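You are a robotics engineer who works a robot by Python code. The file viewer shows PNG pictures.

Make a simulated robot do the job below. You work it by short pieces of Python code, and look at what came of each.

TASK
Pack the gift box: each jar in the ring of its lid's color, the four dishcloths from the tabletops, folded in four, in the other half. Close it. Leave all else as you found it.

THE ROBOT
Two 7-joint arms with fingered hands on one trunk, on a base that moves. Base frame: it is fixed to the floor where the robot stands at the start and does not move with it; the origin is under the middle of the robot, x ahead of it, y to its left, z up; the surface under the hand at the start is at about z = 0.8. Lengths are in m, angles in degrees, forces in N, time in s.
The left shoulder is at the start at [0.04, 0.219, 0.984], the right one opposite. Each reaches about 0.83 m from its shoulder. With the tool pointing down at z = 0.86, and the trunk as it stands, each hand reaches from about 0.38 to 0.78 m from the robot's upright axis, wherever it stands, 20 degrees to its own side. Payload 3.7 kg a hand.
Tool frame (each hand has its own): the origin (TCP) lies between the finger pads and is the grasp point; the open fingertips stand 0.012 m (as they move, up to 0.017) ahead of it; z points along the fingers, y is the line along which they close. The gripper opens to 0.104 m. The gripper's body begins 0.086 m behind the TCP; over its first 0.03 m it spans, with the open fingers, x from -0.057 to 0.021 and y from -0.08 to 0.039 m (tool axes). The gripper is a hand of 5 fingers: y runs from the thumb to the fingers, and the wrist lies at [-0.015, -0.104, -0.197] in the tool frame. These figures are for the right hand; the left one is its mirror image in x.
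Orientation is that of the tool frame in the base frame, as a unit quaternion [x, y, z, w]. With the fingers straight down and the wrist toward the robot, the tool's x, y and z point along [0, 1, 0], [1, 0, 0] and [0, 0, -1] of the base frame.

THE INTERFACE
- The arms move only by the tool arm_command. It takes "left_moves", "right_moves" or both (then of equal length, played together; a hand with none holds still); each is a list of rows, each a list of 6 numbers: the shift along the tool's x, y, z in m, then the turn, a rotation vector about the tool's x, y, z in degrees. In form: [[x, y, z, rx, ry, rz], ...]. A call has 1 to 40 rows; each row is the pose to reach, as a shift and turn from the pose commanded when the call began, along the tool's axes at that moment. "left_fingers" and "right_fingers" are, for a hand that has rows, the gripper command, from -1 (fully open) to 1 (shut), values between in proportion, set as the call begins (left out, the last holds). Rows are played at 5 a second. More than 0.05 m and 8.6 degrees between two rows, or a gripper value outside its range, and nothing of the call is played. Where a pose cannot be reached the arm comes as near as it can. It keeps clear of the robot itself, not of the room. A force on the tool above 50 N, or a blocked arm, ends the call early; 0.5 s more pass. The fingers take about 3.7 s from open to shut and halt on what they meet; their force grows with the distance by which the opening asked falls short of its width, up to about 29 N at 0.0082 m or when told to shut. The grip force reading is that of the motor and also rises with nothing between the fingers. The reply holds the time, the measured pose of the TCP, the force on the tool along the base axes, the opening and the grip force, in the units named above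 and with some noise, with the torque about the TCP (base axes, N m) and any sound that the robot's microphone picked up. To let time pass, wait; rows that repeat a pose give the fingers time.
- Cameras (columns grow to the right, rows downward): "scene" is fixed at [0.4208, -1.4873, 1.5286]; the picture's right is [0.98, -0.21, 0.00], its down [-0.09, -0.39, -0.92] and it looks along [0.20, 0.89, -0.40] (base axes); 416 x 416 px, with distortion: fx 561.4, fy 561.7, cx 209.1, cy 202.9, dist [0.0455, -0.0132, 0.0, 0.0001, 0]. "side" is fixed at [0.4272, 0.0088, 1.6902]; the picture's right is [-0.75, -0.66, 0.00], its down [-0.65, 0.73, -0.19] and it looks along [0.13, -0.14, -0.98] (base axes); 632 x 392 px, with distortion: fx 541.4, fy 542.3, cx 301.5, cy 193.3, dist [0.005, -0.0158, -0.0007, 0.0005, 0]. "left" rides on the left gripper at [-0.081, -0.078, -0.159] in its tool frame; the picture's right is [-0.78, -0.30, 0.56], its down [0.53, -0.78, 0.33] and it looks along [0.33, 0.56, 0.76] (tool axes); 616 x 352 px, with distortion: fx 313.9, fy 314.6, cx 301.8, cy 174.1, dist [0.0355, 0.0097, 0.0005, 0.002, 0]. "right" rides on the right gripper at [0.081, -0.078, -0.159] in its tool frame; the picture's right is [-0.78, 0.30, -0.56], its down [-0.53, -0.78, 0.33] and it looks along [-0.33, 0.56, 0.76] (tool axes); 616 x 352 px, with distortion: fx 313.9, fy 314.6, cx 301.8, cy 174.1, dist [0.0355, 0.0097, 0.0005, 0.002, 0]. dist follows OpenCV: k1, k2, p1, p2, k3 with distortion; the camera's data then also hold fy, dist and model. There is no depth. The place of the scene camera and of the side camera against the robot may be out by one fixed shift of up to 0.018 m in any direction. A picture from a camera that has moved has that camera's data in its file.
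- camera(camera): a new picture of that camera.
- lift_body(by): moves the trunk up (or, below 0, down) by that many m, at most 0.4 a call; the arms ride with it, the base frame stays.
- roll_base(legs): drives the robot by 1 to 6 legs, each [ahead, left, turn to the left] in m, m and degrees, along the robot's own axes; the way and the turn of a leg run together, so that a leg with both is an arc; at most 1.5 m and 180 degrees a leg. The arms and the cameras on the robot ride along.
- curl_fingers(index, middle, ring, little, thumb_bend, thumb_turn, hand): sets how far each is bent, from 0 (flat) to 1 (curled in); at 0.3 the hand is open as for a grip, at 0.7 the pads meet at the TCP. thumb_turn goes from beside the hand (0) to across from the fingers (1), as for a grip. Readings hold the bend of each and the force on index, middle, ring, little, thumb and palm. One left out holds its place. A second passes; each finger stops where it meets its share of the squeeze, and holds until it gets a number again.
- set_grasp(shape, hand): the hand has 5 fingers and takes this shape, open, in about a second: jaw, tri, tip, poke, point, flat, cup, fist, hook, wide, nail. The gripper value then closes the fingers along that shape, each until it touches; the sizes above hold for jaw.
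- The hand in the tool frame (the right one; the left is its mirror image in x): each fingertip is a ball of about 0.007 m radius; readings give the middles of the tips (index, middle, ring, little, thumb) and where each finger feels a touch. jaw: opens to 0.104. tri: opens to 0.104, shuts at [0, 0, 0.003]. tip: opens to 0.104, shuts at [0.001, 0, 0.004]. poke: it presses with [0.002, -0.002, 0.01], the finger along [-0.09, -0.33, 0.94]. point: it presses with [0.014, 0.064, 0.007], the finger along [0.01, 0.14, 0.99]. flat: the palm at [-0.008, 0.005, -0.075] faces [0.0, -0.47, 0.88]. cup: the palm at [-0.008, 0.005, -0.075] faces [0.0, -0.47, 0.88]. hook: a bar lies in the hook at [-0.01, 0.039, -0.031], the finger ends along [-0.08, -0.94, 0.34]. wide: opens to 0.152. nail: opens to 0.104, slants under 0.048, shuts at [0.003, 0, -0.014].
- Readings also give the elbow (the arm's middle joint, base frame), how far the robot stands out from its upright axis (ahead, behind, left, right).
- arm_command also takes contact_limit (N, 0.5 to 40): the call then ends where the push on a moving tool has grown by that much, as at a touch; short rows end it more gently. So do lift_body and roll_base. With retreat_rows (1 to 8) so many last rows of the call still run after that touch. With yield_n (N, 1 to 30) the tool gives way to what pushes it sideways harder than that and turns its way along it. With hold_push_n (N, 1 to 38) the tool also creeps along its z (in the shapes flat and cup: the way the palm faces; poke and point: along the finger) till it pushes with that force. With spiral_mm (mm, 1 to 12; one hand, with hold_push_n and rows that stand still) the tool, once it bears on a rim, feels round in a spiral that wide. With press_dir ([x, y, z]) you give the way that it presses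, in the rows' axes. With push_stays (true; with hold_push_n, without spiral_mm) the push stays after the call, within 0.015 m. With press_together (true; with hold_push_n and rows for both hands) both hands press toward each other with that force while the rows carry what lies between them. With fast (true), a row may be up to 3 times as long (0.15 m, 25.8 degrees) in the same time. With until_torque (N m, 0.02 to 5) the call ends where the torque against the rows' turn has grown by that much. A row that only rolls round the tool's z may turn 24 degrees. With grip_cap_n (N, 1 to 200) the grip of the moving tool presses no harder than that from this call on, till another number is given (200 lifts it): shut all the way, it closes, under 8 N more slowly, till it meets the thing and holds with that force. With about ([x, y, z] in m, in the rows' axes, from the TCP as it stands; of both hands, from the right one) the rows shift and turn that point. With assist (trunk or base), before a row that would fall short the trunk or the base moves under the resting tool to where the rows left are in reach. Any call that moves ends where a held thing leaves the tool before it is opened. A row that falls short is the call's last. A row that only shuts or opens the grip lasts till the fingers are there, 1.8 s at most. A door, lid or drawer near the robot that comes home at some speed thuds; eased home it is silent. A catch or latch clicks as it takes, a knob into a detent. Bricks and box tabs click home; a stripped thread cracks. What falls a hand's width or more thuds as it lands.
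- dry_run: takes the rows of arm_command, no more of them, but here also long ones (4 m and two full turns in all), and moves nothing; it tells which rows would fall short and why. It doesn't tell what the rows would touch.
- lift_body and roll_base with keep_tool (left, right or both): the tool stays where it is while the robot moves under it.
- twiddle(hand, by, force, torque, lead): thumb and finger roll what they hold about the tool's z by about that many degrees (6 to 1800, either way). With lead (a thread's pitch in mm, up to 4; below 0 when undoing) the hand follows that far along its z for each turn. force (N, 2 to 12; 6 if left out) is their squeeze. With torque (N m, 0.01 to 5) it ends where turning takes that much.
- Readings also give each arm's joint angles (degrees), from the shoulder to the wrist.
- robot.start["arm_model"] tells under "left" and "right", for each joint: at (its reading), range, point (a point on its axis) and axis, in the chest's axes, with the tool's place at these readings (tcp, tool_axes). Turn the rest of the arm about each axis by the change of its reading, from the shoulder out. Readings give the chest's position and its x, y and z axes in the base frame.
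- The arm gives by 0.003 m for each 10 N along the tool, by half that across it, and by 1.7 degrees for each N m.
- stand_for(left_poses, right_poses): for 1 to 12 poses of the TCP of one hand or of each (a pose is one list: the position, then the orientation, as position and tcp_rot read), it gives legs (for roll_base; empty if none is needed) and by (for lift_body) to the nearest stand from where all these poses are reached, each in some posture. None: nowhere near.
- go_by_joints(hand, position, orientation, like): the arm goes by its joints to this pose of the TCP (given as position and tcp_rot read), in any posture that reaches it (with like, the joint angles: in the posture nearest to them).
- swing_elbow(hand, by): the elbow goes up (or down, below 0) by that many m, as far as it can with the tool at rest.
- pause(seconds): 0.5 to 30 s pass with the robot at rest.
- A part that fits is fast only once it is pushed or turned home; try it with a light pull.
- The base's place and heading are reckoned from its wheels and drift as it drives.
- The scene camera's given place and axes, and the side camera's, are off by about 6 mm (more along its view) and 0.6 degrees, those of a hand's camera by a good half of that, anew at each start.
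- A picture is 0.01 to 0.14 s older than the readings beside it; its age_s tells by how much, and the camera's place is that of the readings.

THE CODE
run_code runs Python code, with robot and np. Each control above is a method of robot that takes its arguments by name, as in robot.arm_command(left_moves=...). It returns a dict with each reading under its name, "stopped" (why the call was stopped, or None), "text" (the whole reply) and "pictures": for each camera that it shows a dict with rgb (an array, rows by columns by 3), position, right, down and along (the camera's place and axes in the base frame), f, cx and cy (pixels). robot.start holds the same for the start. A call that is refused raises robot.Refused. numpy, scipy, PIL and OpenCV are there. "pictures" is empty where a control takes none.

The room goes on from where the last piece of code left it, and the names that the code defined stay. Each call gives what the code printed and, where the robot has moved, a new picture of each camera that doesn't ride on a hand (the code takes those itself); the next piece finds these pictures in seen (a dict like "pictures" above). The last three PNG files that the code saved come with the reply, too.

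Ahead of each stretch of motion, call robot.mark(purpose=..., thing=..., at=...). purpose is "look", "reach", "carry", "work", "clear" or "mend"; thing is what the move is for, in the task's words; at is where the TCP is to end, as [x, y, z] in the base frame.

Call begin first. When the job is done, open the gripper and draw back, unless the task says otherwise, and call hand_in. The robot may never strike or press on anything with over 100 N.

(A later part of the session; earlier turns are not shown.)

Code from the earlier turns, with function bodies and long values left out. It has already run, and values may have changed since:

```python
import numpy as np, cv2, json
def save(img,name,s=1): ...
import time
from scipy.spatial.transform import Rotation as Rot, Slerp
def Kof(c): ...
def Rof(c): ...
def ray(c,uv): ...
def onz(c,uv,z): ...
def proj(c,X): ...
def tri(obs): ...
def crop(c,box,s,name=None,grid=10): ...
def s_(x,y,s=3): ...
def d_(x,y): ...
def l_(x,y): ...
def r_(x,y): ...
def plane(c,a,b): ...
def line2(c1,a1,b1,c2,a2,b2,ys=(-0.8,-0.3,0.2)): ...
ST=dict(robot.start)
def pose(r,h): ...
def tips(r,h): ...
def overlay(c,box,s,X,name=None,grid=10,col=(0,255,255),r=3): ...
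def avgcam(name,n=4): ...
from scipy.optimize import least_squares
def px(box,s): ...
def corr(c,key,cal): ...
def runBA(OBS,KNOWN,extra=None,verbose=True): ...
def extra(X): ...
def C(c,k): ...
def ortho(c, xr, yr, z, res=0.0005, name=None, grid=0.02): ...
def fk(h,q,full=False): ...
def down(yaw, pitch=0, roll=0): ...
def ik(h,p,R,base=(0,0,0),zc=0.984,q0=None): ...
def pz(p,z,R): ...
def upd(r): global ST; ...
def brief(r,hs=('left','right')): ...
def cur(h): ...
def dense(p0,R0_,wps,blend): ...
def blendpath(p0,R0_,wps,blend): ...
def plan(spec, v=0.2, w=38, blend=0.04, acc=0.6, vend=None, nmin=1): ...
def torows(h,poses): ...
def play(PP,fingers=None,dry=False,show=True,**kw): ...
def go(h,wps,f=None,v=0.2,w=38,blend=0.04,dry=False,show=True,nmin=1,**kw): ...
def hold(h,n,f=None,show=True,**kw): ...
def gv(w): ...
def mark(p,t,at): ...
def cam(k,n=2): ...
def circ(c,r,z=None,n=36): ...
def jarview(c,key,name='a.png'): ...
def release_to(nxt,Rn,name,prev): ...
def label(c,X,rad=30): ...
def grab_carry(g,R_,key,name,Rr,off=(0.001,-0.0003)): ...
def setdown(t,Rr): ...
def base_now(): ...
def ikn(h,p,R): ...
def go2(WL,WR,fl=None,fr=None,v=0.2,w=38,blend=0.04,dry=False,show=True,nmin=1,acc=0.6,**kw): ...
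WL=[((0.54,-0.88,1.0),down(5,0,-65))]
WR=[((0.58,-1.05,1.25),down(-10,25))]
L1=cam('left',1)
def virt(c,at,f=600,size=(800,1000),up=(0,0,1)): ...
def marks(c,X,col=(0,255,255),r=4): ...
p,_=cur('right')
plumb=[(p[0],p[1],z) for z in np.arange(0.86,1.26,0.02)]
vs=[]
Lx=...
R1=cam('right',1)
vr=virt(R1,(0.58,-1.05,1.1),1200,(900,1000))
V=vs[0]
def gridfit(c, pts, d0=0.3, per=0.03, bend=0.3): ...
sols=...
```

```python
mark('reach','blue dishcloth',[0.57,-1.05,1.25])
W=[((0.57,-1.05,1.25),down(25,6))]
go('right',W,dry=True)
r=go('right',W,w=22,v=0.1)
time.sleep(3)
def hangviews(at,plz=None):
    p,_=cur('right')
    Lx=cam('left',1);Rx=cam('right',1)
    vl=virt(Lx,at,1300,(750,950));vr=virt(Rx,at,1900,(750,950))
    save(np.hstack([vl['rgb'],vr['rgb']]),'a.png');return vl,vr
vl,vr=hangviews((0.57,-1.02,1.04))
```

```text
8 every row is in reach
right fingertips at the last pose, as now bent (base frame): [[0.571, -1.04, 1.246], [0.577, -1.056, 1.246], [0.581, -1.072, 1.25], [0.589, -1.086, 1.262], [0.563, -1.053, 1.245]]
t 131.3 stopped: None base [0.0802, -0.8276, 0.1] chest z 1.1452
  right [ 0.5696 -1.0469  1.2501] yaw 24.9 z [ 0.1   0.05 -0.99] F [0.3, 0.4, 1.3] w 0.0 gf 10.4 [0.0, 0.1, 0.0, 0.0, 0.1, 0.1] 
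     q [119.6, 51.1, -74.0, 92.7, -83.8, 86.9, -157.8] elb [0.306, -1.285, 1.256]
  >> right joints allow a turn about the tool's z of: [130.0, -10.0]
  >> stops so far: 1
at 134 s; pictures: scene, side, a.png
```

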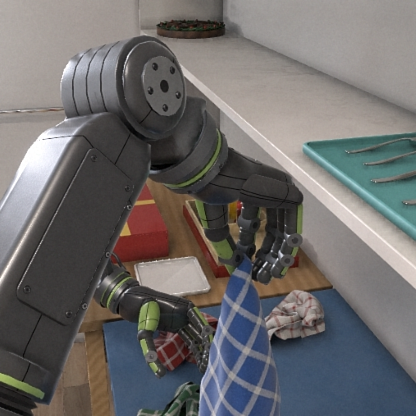

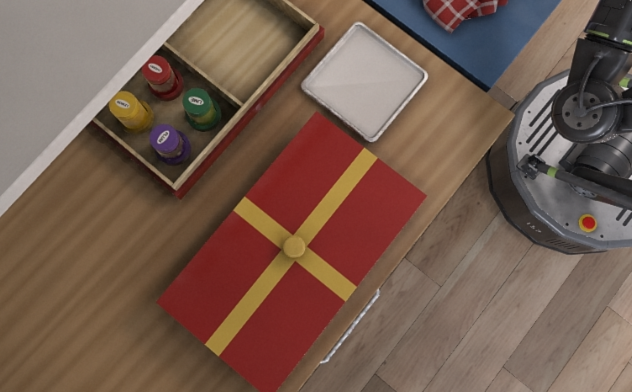

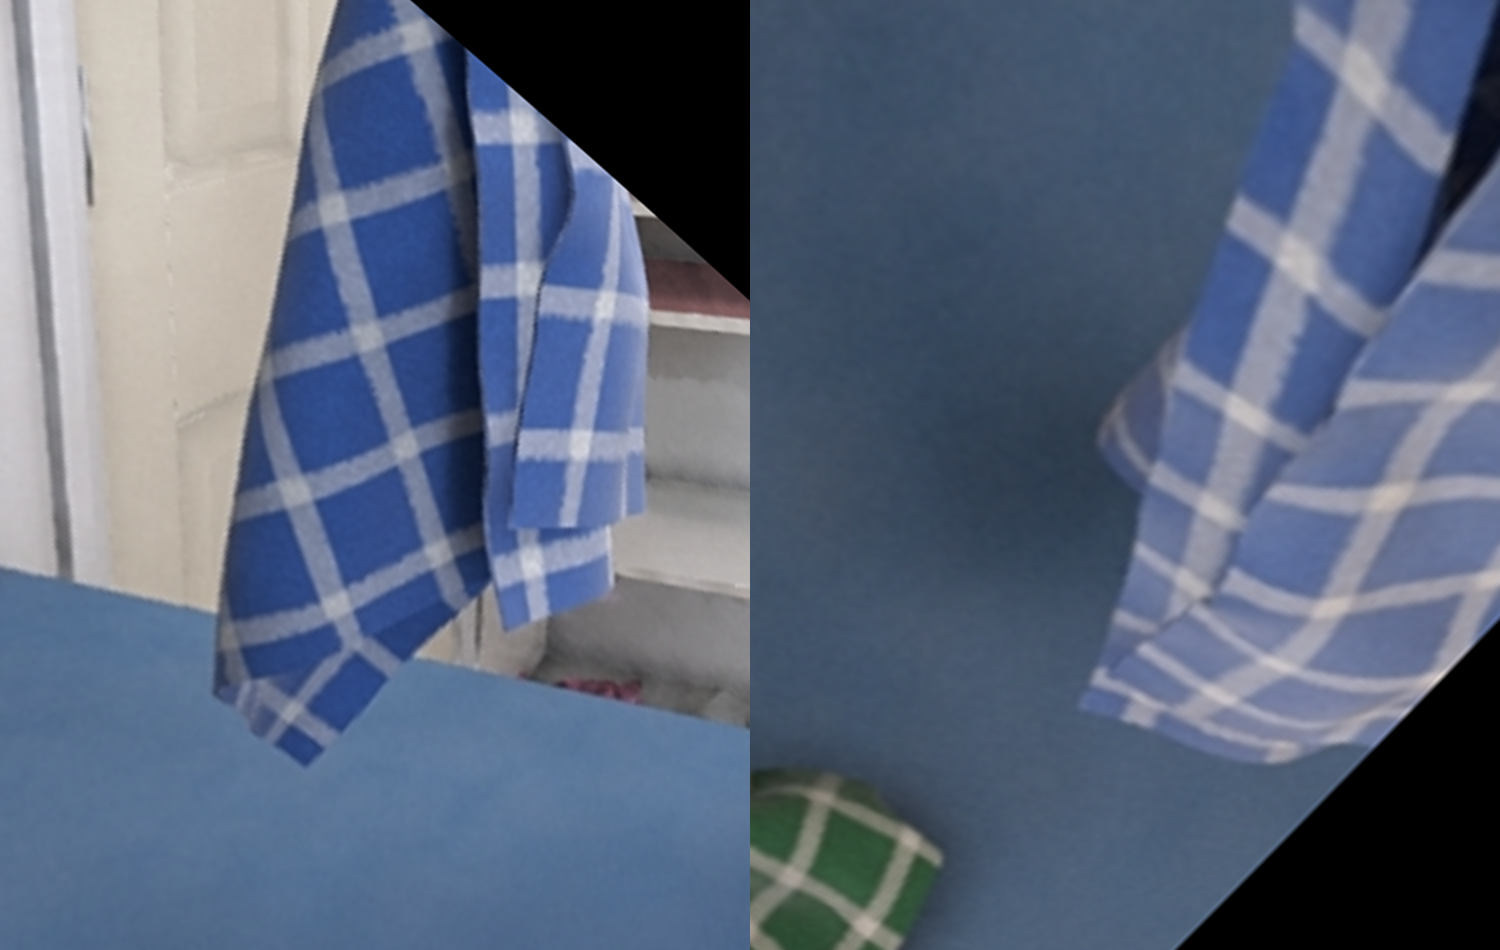

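```python
def t2(a,b): return tri([(vl,a),(vr,(b[0]-750,b[1]))])
for k,a,b in [('D',(507,632),(1079,709)),('B',(509,528),(1104,682)),('D line1 hem',(540,620),(1137,724)),('D x11',(531,560),(1142,712)),('B x11',(579,444),(1215,690)),('B e1',(518,444),(1141,651)),('D hem2',(612,592),(1270,762))]:
    print(k,*t2(a,b))
save(np.hstack([cv2.resize(vl['rgb'][380:700,420:700],None,fx=2.5,fy=2.5,interpolation=cv2.INTER_CUBIC),cv2.resize(vr['rgb'][500:820,300:620],None,fx=2.5,fy=2.5,interpolation=cv2.INTER_CUBIC)]),'b.png')
```

```text
D [ 0.5309 -1.0079  1.0149] [0.0026, 0.0026]
B [ 0.5325 -1.0131  1.036 ] [0.0033, 0.0033]
D line1 hem [ 0.5276 -1.0197  1.013 ] [0.0026, 0.0026]
D x11 [ 0.5289 -1.0202  1.0263] [0.0041, 0.0041]
B x11 [ 0.526  -1.0342  1.049 ] [0.0021, 0.0021]
B e1 [ 0.5342 -1.0204  1.0519] [0.0029, 0.0029]
D hem2 [ 0.5191 -1.0468  1.0095] [0.0027, 0.0027]
at 134 s; pictures: b.png
```

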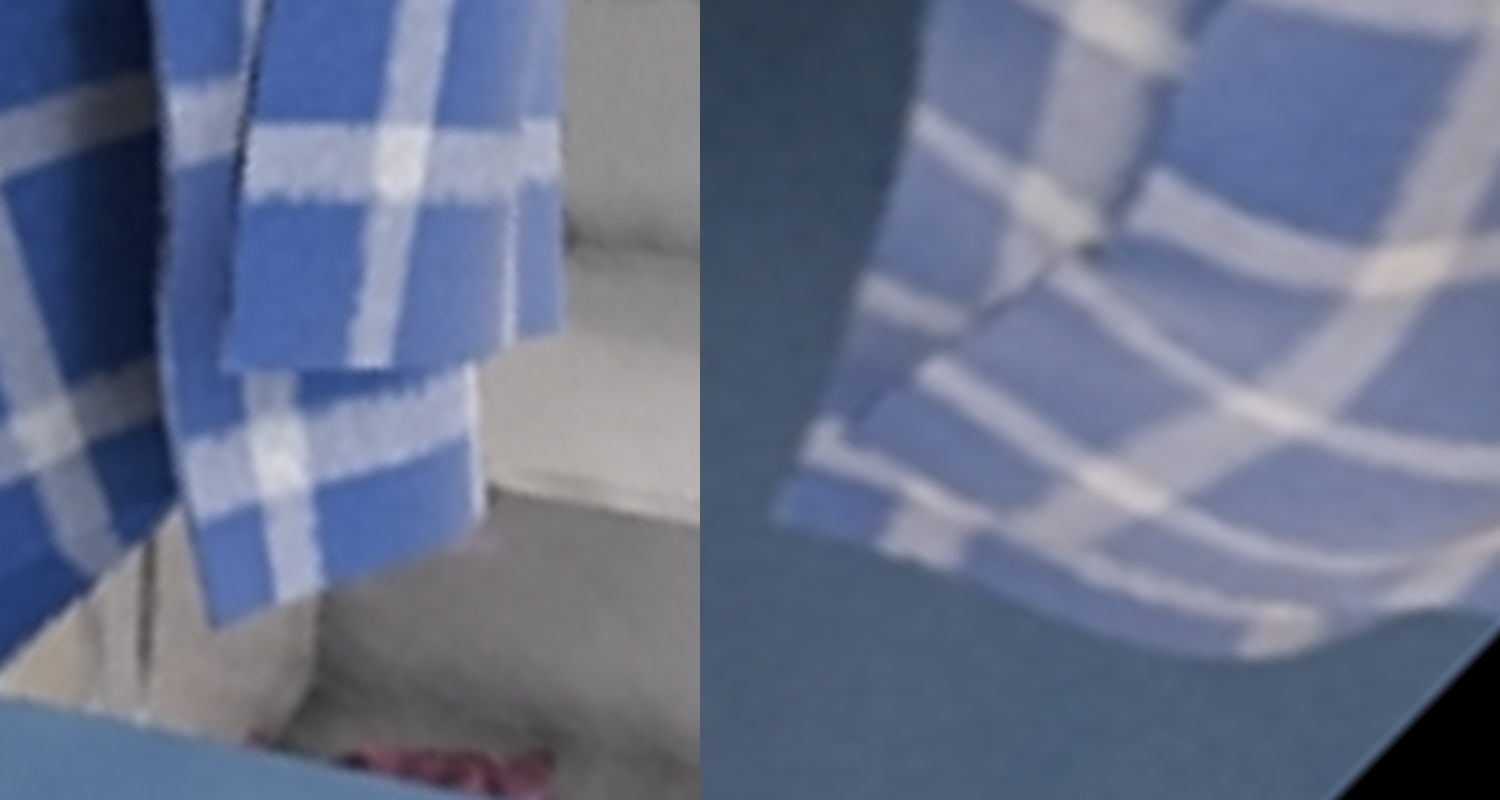

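```python
Rl=down(-15,0,-82);zt=Rl.apply([0,0,1])
tp=np.array([0.528,-1.019,1.022])
mark('reach','blue dishcloth',tp)
W=[(tp-zt*0.045,Rl)]
go('left',W,dry=True)
r=go('left',W,f=gv(0.034),v=0.1)
vl,vr=hangviews((0.53,-1.0,1.02))
print(tips(ST,'left'))
```

```text
6 every row is in reach
left fingertips at the last pose, as now bent (base frame): [[0.568, -0.987, 1.035], [0.569, -0.985, 1.019], [0.571, -0.979, 1.003], [0.577, -0.966, 0.99], [0.507, -0.969, 1.029]]
t 136.4 stopped: None base [0.0802, -0.8276, 0.1] chest z 1.1448
  left [ 0.5389 -0.974   1.0293] yaw -15.0 z [-0.26 -0.96 -0.14] F [-0.1, 1.5, -1.6] w 0.0347 gf 0.0 [0.0, 0.0, 0.0, 0.1, 0.0, 0.0] 
     q [47.1, 20.9, -55.6, 104.3, 61.6, -27.7, 76.6] elb [0.3491, -0.514, 0.948]
  >> left joints allow a turn about the tool's z of: [10.0, -160.0]
  >> stops so far: 1
[[ 0.5602 -0.9844  1.0338]
 [ 0.5617 -0.9823  1.0186]
 [ 0.5632 -0.9762  1.0028]
 [ 0.5699 -0.9631  0.9904]
 [ 0.5139 -0.97    1.0287]]
at 137 s; pictures: scene, side, a.png
```

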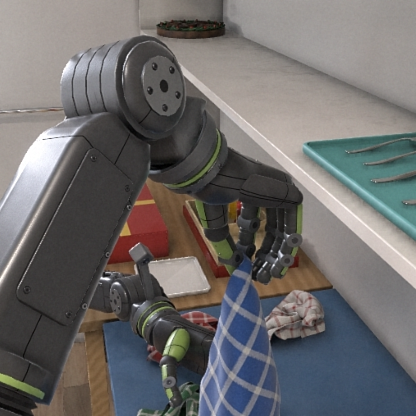

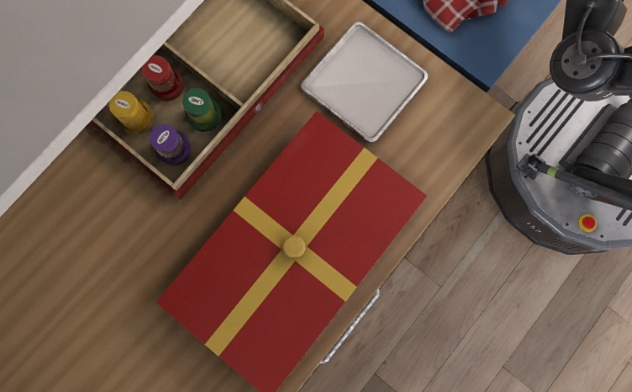

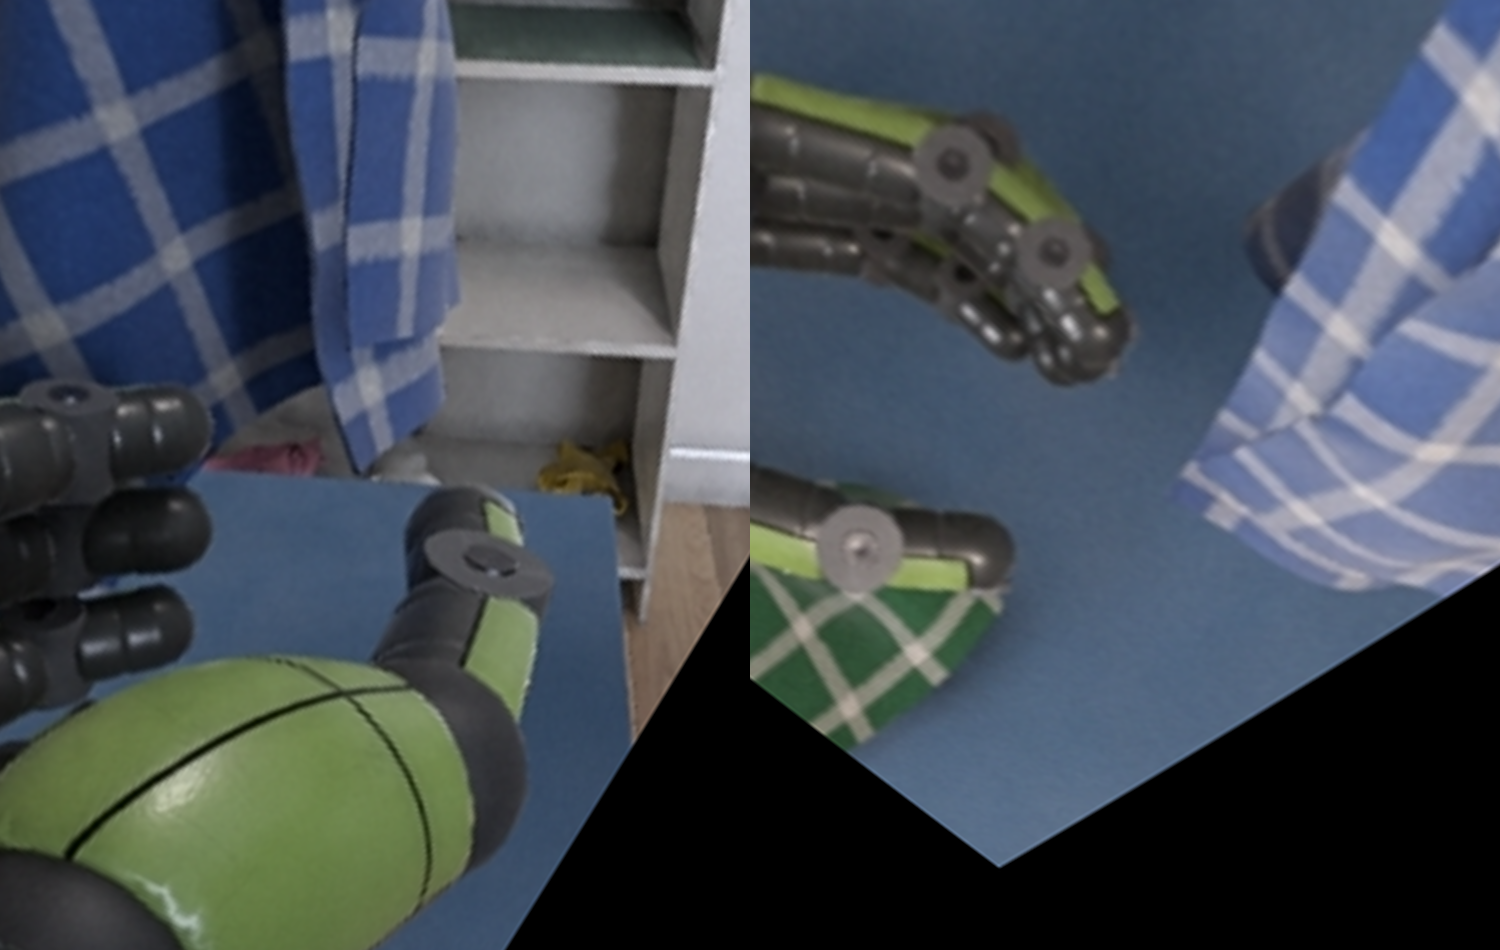

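```python
TL=tips(ST,'left')
print(proj(vr,TL),proj(vl,TL))
def shiftcam(c,X,uvs):
    # move camera so that known points X fall on uvs
    def f(d):
        k=dict(c);k['position']=c['position']+d;return np.r_[(proj(k,X)-np.array(uvs)).ravel(),d*300]
    d=least_squares(f,np.zeros(3)).x;k=dict(c);k['position']=c['position']+d;print('shift',d);return k
vr2=shiftcam(vr,TL[[0,4]],[(1093-750,345),(979-750,550)])
for k,a,b in [('D',(360,474),(1171,494)),('B',(350,346),(1196,468)),('Dl',(384,452),(1218,524)),('Bx11',(413,243),(1304,512)),('Dhem2',(443,410),(1352,585))]:
    print(k,*tri([(vl,a),(vr2,(b[0]-750,b[1]))]))
```

```text
[[325.7196 302.1285]
 [318.839  315.0757]
 [294.6719 324.652 ]
 [245.2787 301.9554]
 [211.9563 517.6429]] [[167.0606 434.5678]
 [162.0659 523.2371]
 [150.3597 624.6173]
 [ 92.2463 732.5237]
 [454.2854 539.2721]]
shift [0.0045 0.0038 0.0116]
D [ 0.5344 -1.006   1.0164] [0.0009, 0.0009]
B [ 0.5364 -1.0103  1.0387] [0.0006, 0.0006]
Dl [ 0.531  -1.0169  1.0147] [0.0, 0.0]
Bx11 [ 0.529  -1.0324  1.0489] [0.0008, 0.0008]
Dhem2 [ 0.5239 -1.0475  1.0077] [0.0005, 0.0005]
at 137 s; pictures: none, as the robot has not moved
```

```python
tp=np.array([0.5305,-1.019,1.023])
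r=go('left',[(tp,Rl)],v=0.06,show=False)
r=hold('left',4,f=1,grip_cap_n=10)
vl,vr=hangviews((0.53,-1.02,1.025))
print(r['left_fingertips'])
```

```text
t 143.8 stopped: None base [0.0802, -0.8276, 0.1] chest z 1.1448
  left [ 0.5296 -1.0173  1.0241] yaw -15.0 z [-0.26 -0.96 -0.14] F [0.0, 1.1, -1.2] w 0.0 gf 9.8 [0.1, 0.0, 0.0, 0.0, 0.0, 0.1] 
     q [45.1, 13.1, -55.5, 101.7, 52.4, -30.0, 80.3] elb [0.3498, -0.5562, 0.932]
  >> left joints allow a turn about the tool's z of: [140.0, -170.0]
  >> stops so far: 1
[[-0.005, 0.0026, 0.0042], [0.0115, 0.0027, 0.0054], [0.0269, 0.0003, 0.0], [0.0421, 0.0022, -0.0121], [0.0013, -0.0093, 0.0039]]
at 144 s; pictures: scene, side, a.png
```

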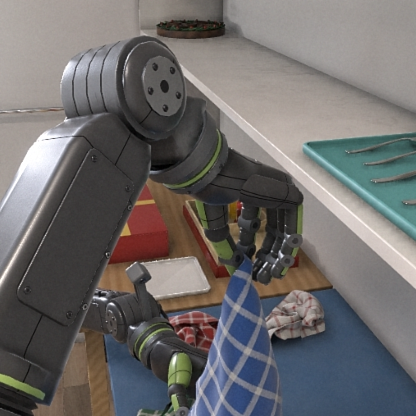

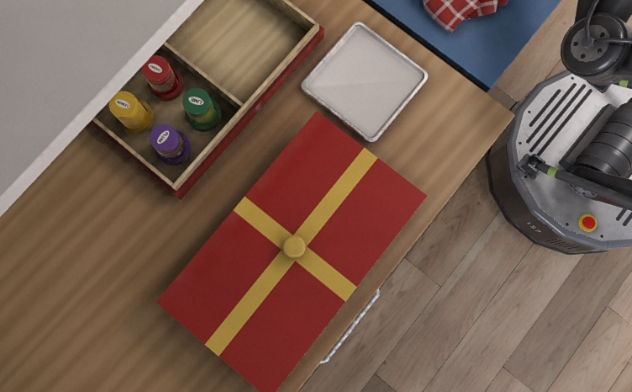

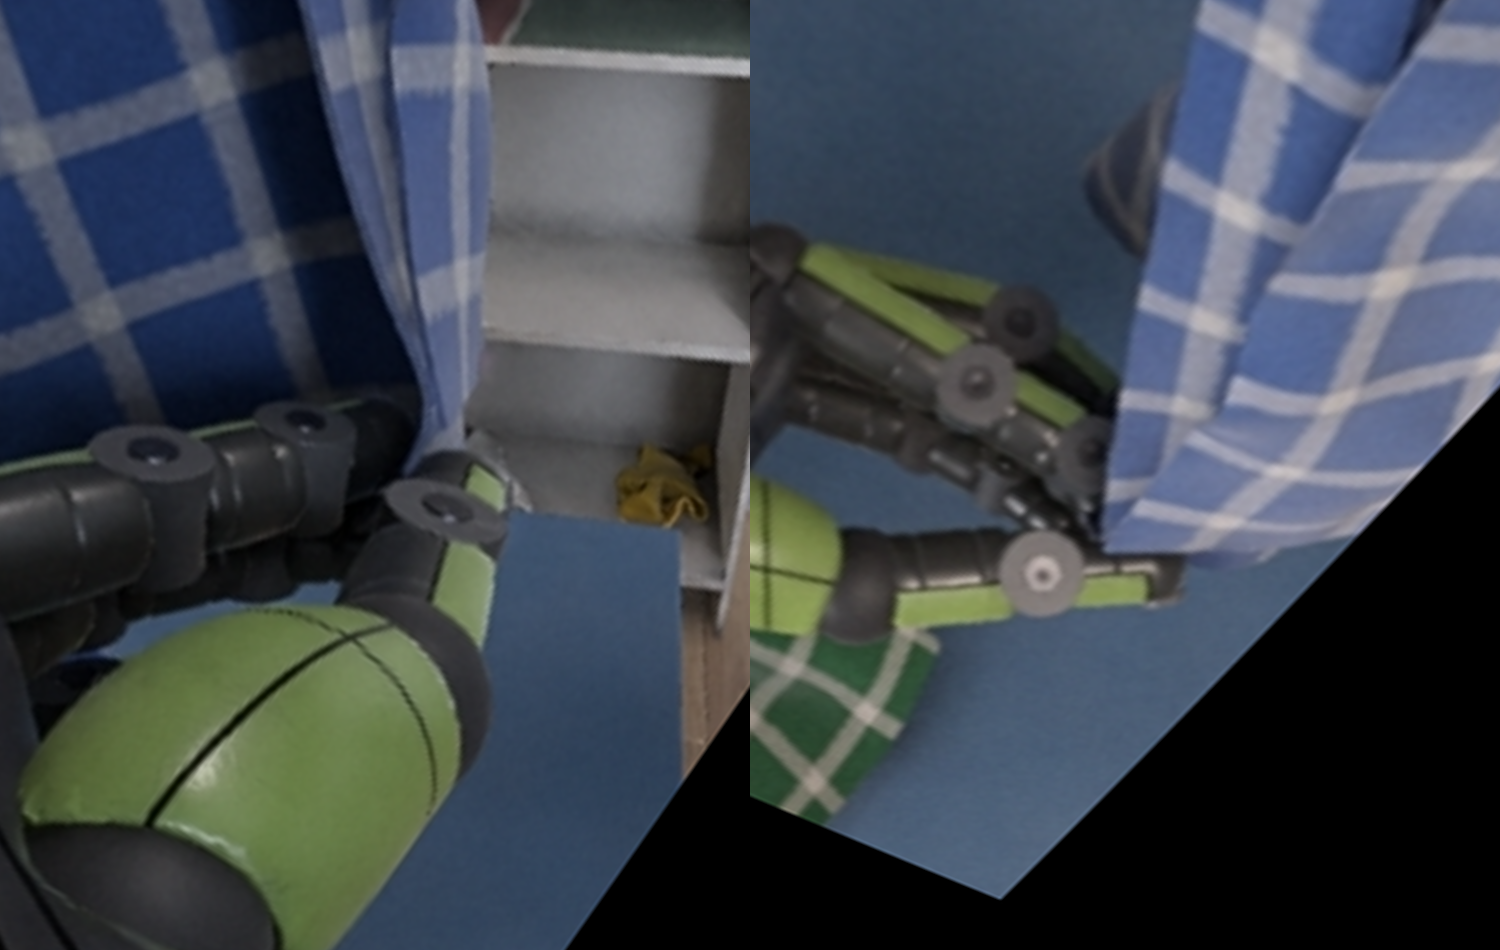

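```python
def spread_path(mid1,dir1,L1_,RL1,RR1,n=6,Lmid=None):
    pl,Rl0=cur('left');pr,Rr0=cur('right')
    m0=(pl+pr)/2;d0=pr-pl;L0=np.linalg.norm(d0);d0=d0/L0;d1=np.array(dir1,float);d1/=np.linalg.norm(d1)
    ax=np.cross(d0,d1);an=np.arctan2(np.linalg.norm(ax),d0@d1);ax/=max(np.linalg.norm(ax),1e-9)
    sl=Slerp([0,1],Rot.concatenate([Rl0,RL1]));sr=Slerp([0,1],Rot.concatenate([Rr0,RR1]))
    WL=[];WR=[]
    for t in np.arange(1,n+1)/n:
        d=Rot.from_rotvec(ax*an*t).apply(d0);m=m0+(np.array(mid1)-m0)*t;L=L0+(L1_-L0)*t
        if Lmid is not None: L-=Lmid*np.sin(np.pi*t)
        WL.append((m-d*L/2,sl(t)));WR.append((m+d*L/2,sr(t)))
    return WL,WR
WL,WR=spread_path((0.62,-1.07,1.11),(0,-1,0),0.222,down(-12,12),down(12,12),Lmid=0.012)
mark('work','blue dishcloth',[0.62,-0.959,1.11])
go2(WL,WR,dry=True)
r=go2(WL,WR,v=0.12,w=30,acc=0.3)
time.sleep(2)
Lx=cam('left',1);Rx=cam('right',1)
save(np.vstack([Lx['rgb'],Rx['rgb']]),'a.png',2)
```

```text
13 every row is in reach
left fingertips at the last pose, as now bent (base frame): [[0.621, -0.963, 1.108], [0.625, -0.947, 1.107], [0.624, -0.931, 1.112], [0.627, -0.916, 1.124], [0.61, -0.954, 1.106]]
right fingertips at the last pose, as now bent (base frame): [[0.624, -1.171, 1.106], [0.625, -1.188, 1.106], [0.626, -1.205, 1.11], [0.628, -1.22, 1.123], [0.613, -1.182, 1.105]]
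t 147.9 stopped: None base [0.0802, -0.8276, 0.1] chest z 1.1458
  left [ 0.6193 -0.9572  1.1111] yaw -12.0 z [ 0.2  -0.04 -0.98] F [0.3, 0.1, 0.5] w 0.0 gf 9.8 [0.1, 0.0, 0.1, 0.0, 0.0, 0.0] 
     q [96.4, -1.0, -71.5, 82.2, 48.0, -90.0, 64.8] elb [0.4349, -0.636, 1.188]
  right [ 0.6194 -1.1785  1.1105] yaw 12.0 z [ 0.2   0.04 -0.98] F [0.2, 1.2, 1.4] w 0.0 gf 9.8 [0.0, 0.1, 0.0, 0.0, 0.0, 0.1] 
     q [103.4, 71.6, -80.5, 101.1, -97.7, 64.5, -159.8] elb [0.2371, -1.3451, 1.177]
  >> left joints allow a turn about the tool's z of: [110.0, -60.0]
  >> right joints allow a turn about the tool's z of: [170.0, 0.0]
  >> stops so far: 1
at 150 s; pictures: scene, side, a.png
```

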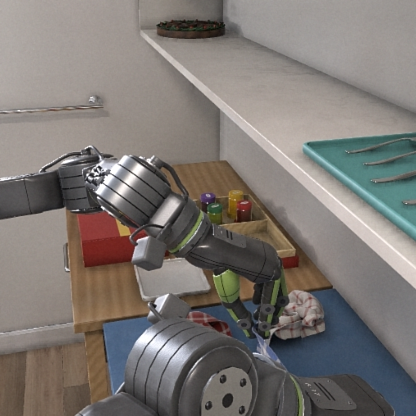

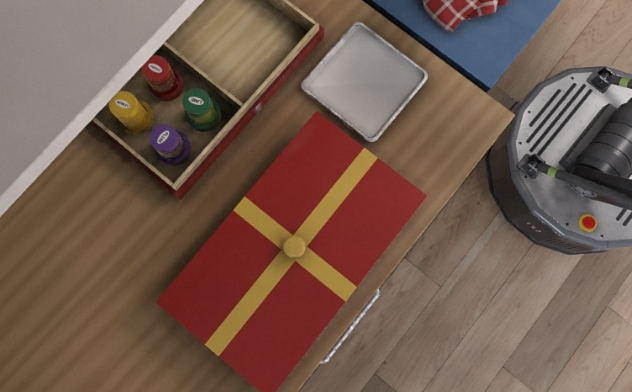

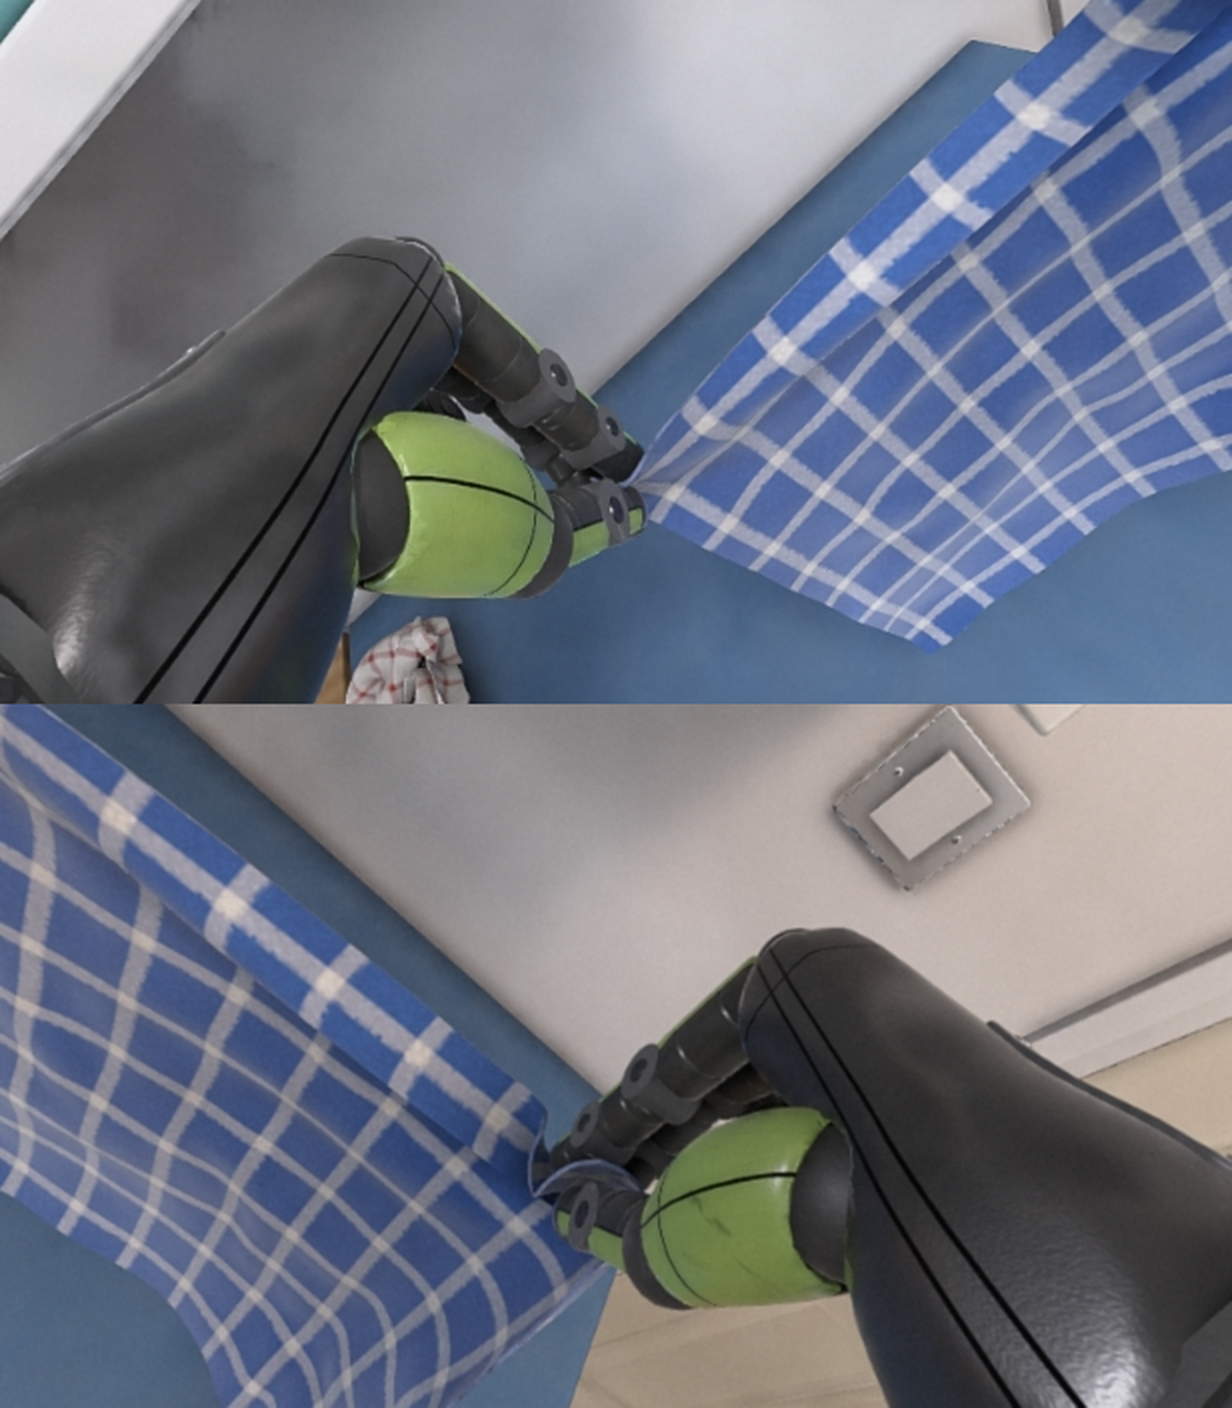

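```python
vl=virt(Lx,(0.62,-1.07,0.98),600,(750,900));vr=virt(Rx,(0.62,-1.07,0.98),600,(750,900))
save(np.hstack([vl['rgb'],vr['rgb']]),'a.png')
def onx(c,uv,x):
    o,d=ray(c,uv); return o+d*(x-o[0])/d[0]
print(onx(Lx,l_(933,654),0.615),onx(Lx,l_(933,654),0.63))
```

```text
[ 0.615  -0.9706  0.8155] [ 0.63   -0.9648  0.7604]
at 150 s; pictures: a.png
```

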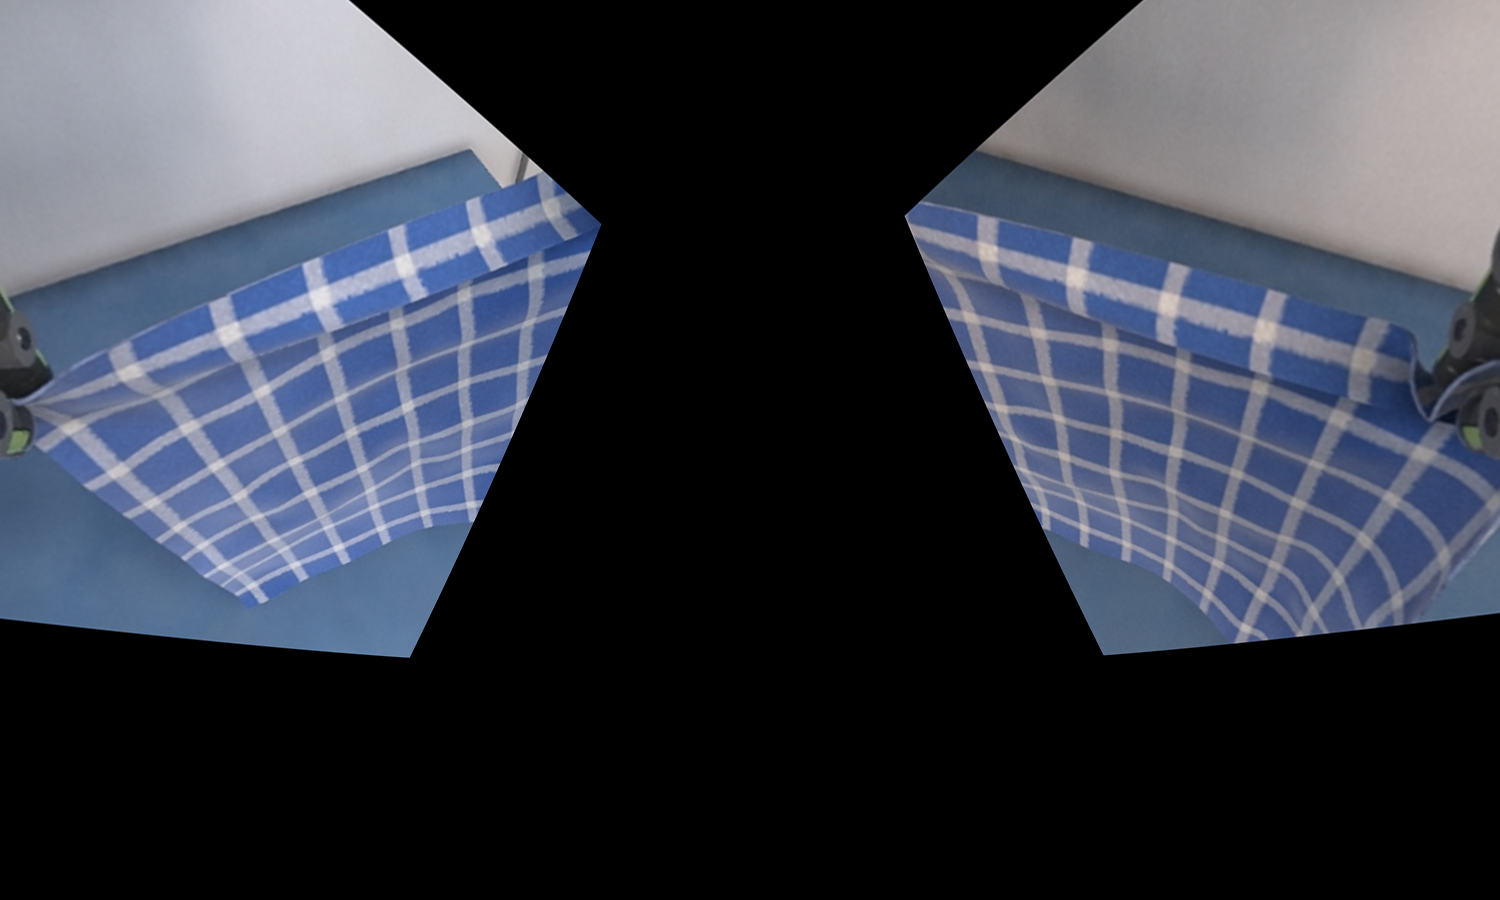

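```python
def pair(pts,yc,L,toe=10):
    WL=[((x,yc+L/2,z),down(-toe,pt)) for x,z,pt in pts];WR=[((x,yc-L/2,z),down(toe,pt)) for x,z,pt in pts];return WL,WR
WL,WR=pair([(0.775,1.085,28),(0.745,1.035,28),(0.62,0.935,22),(0.53,0.885,15)],-1.075,0.224,8)
mark('work','blue dishcloth',[0.53,-0.963,0.885])
go2(WL,WR,dry=True)
r=go2(WL[:1],WR[:1],v=0.1,acc=0.15)
r=go2(WL[1:],WR[1:],v=0.11,acc=0.3)
def tops(xr,yr,z=0.80,res=0.0006,name='a.png',n=1):
    Lx=cam('left',n);Rx=cam('right',n)
    save(np.hstack([ortho(Lx,xr,yr,z,res,None,0.02),ortho(Rx,xr,yr,z,res,None,0.02)]),name);return Lx,Rx
Lx,Rx=tops((0.48,0.86),(-1.28,-0.86))
save(np.vstack([Lx['rgb'],Rx['rgb']]),'b.png',2)
```

```text
14 every row is in reach
left fingertips at the last pose, as now bent (base frame): [[0.532, -0.967, 0.884], [0.535, -0.951, 0.883], [0.533, -0.935, 0.887], [0.534, -0.92, 0.899], [0.52, -0.959, 0.88]]
right fingertips at the last pose, as now bent (base frame): [[0.534, -1.178, 0.882], [0.535, -1.195, 0.881], [0.534, -1.211, 0.885], [0.535, -1.227, 0.898], [0.523, -1.187, 0.879]]
t 153.0 stopped: None base [0.0802, -0.8276, 0.1] chest z 1.1453
  left [ 0.7738 -0.9614  1.0868] yaw -8.1 z [ 0.46 -0.07 -0.88] F [0.4, 1.1, 0.6] w 0.0 gf 10.4 [0.1, 0.0, 0.1, 0.1, 0.0, 0.1] 
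     q [97.9, -7.5, -89.1, 53.2, 39.1, -59.0, 67.6] elb [0.4301, -0.6731, 1.1891]
  right [ 0.7754 -1.1844  1.0848] yaw 8.2 z [ 0.46  0.07 -0.88] F [0.7, 0.6, 0.7] w 0.0 gf 10.1 [0.0, 0.0, 0.1, 0.0, 0.0, 0.0] 
     q [93.0, 56.4, -81.7, 76.3, -108.7, 37.6, -160.8] elb [0.3139, -1.3031, 1.1579]
  >> left joints allow a turn about the tool's z of: [60.0, -30.0]
  >> right joints allow a turn about the tool's z of: [120.0, 0.0]
  >> stops so far: 1
t 156.8 stopped: None base [0.0802, -0.8276, 0.1] chest z 1.145
  left [ 0.5286 -0.9622  0.8868] yaw -7.9 z [ 0.26 -0.04 -0.97] F [0.2, 0.0, 0.6] w 0.0 gf 9.8 [0.0, 0.0, 0.0, 0.1, 0.0, 0.0] 
     q [78.2, -0.8, -97.4, 102.1, 25.1, -91.9, 97.4] elb [0.43, -0.6359, 1.0781]
  right [ 0.5295 -1.1848  0.8855] yaw 8.2 z [ 0.26  0.04 -0.96] F [0.5, 1.0, 1.0] w 0.0 gf 10.0 [0.0, 0.0, 0.0, 0.0, 0.0, 0.1] 
     q [68.5, 89.8, -88.9, 124.1, -145.8, 32.4, -122.9] elb [0.1419, -1.368, 1.1389]
  >> left joints allow a turn about the tool's z of: [70.0, -70.0]
  >> right joints allow a turn about the tool's z of: [330.0, -10.0]
  >> stops so far: 1
at 157 s; pictures: scene, side, a.png, b.png
```

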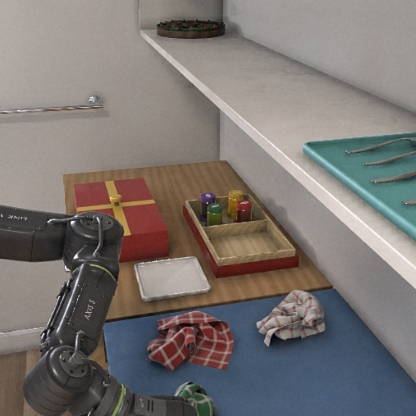

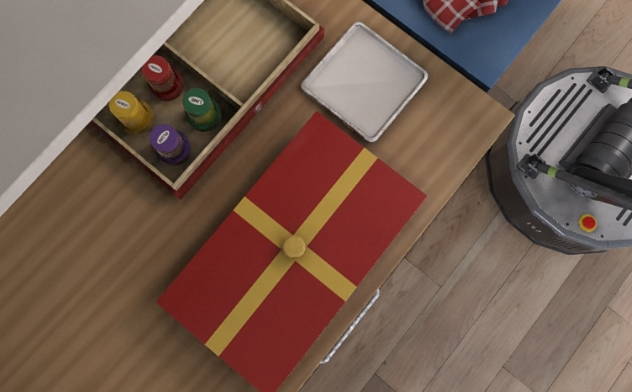

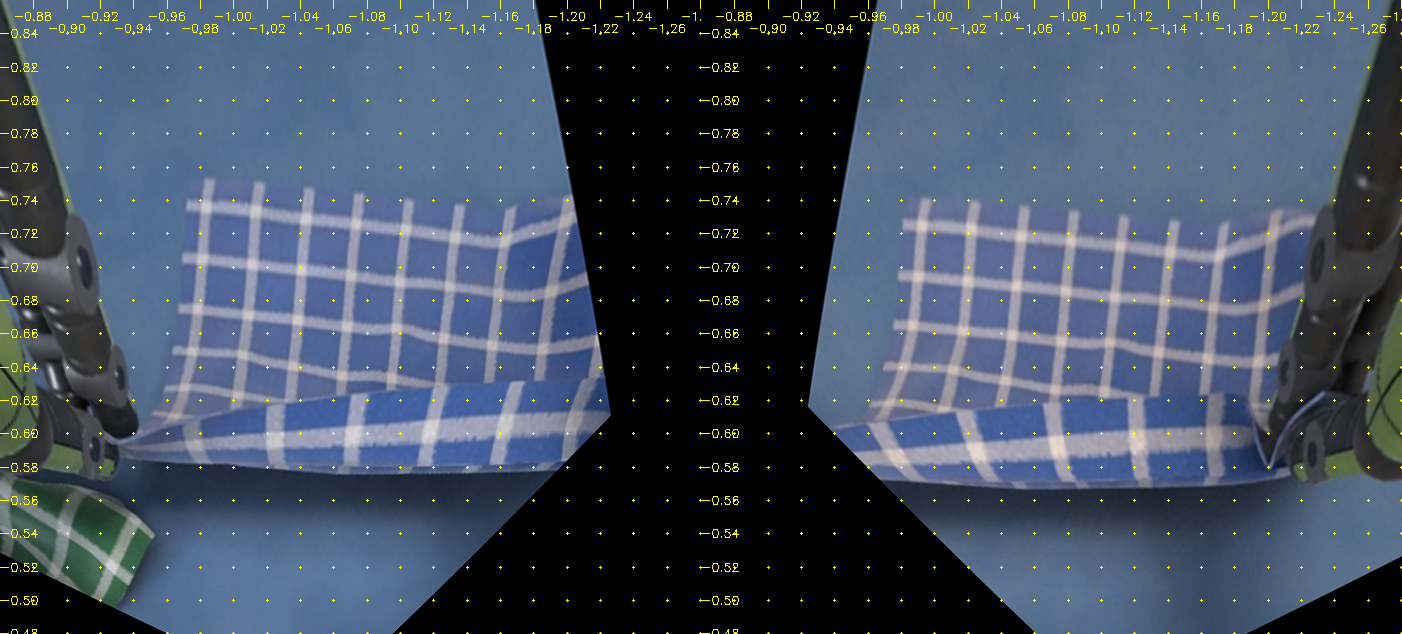

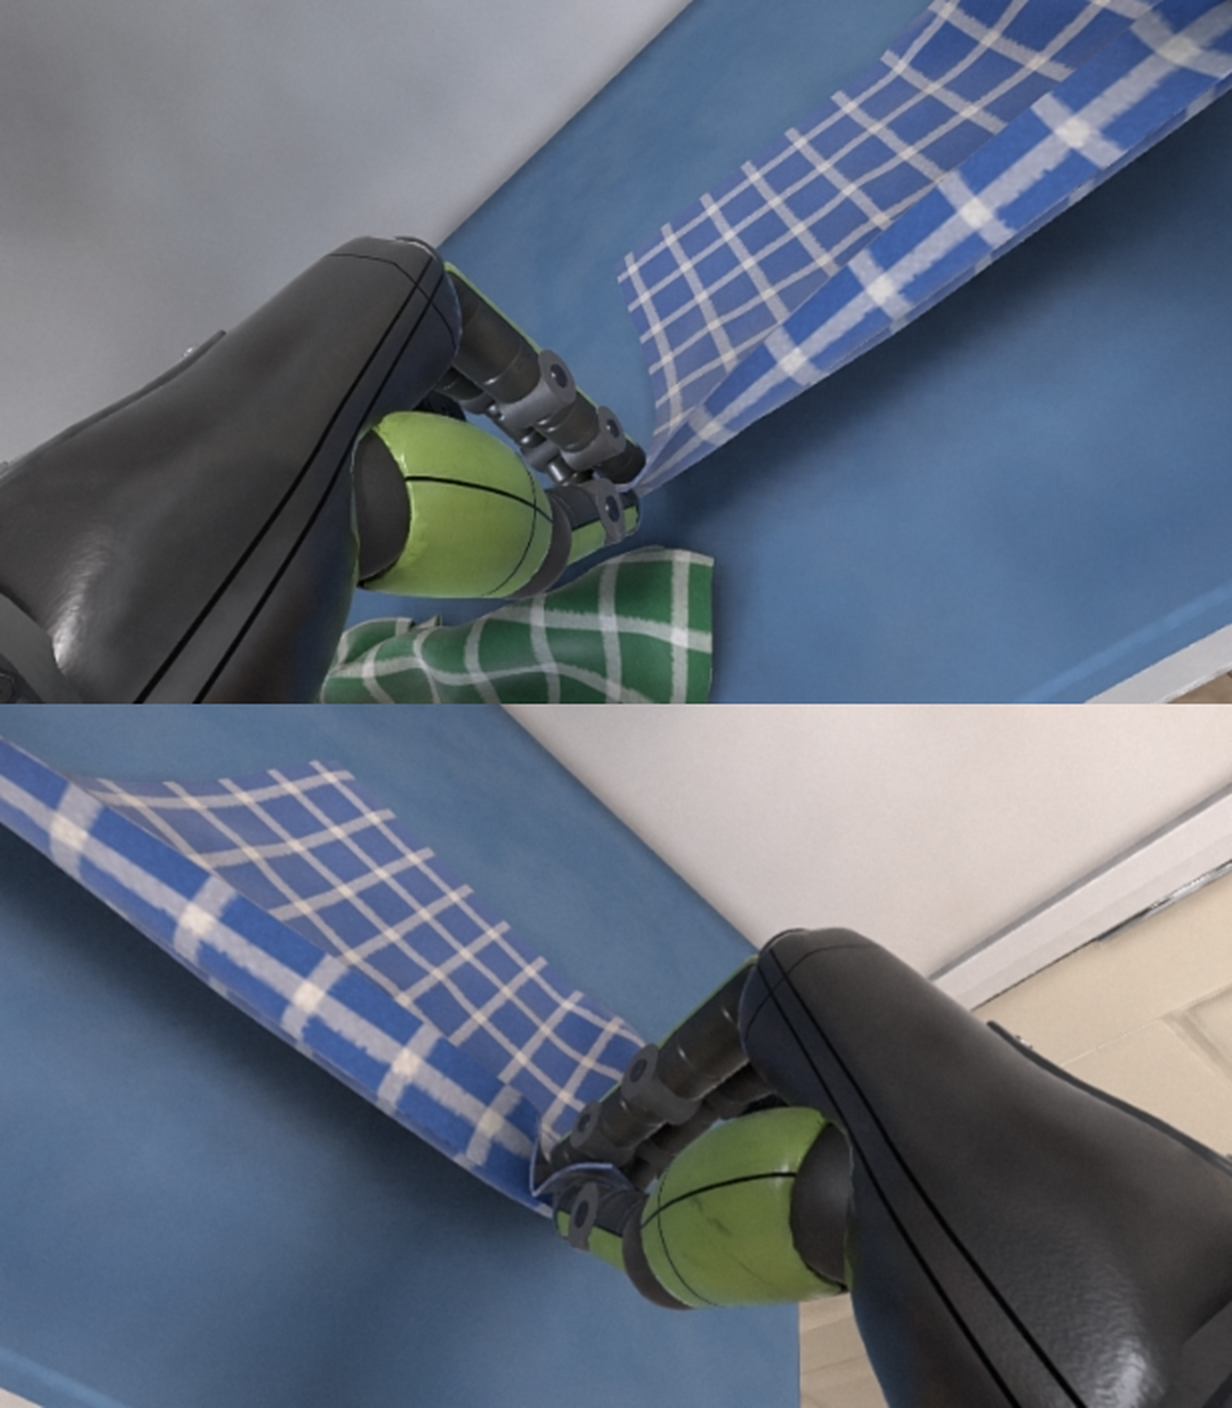

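```python
def pairx(pts,L,toe,ang):
    WL=[];WR=[]
    e=np.array([-np.sin(np.radians(ang)),np.cos(np.radians(ang)),0])
    for x,y,z,pt in pts:
        m=np.array([x,y,z]);WL.append((m+e*L/2,down(ang-toe,pt)));WR.append((m-e*L/2,down(ang+toe,pt)))
    return WL,WR
mark('work','blue dishcloth',[0.73,-0.986,0.825])
WL,WR=pairx([(0.575,-1.08,0.912,12),(0.62,-1.088,0.918,8)],0.225,8,-4)
r=go2(WL,WR,v=0.1,acc=0.3)
r=upd(robot.roll_base(legs=[[0.09,-0.25,0]],keep_tool='both'));brief(r)
CMD={'left':None,'right':None}
Lx,Rx=tops((0.5,0.88),(-1.31,-0.89))
```

```text
t 158.8 stopped: None base [0.0802, -0.8275, 0.1] chest z 1.1467
  left [ 0.6268 -0.9752  0.9192] yaw -12.0 z [ 0.14 -0.03 -0.99] F [0.2, 0.3, 0.6] w 0.0 gf 10.1 [0.0, 0.0, 0.1, 0.1, 0.0, 0.0] 
     q [83.1, -2.3, -90.0, 79.0, 39.7, -74.6, 75.9] elb [0.435, -0.644, 1.109]
  right [ 0.6119 -1.1977  0.9183] yaw 4.1 z [ 0.14  0.01 -0.99] F [0.3, 0.6, 1.2] w 0.0 gf 10.4 [0.0, 0.0, 0.0, 0.0, 0.0, 0.0] 
     q [78.4, 75.6, -85.0, 106.3, -121.1, 46.1, -141.3] elb [0.2188, -1.3531, 1.129]
  >> left joints allow a turn about the tool's z of: [100.0, -50.0]
  >> right joints allow a turn about the tool's z of: [330.0, -10.0]
  >> stops so far: 1
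t 165.0 stopped: None base [0.1691, -1.0816, 0.1] chest z 1.1451
  left [ 0.6277 -0.9764  0.9191] yaw -12.2 z [ 0.14 -0.03 -0.99] F [0.1, -0.3, 0.2] w 0.0 gf 10.4 [0.1, 0.0, 0.0, 0.0, 0.0, 0.0] 
     q [82.0, 46.8, -90.9, 128.9, 37.7, -74.8, 77.2] elb [0.4419, -0.6459, 1.1132]
  right [ 0.6114 -1.1995  0.9185] yaw 3.8 z [ 0.14  0.01 -0.99] F [0.6, 1.2, 0.9] w 0.0 gf 10.0 [0.0, 0.0, 0.0, 0.1, 0.0, 0.1] 
     q [76.7, 45.4, -85.8, 132.5, -145.0, 86.6, -97.0] elb [0.4419, -1.5139, 1.092]
  >> stops so far: 1
at 165 s; pictures: scene, side, a.png
```

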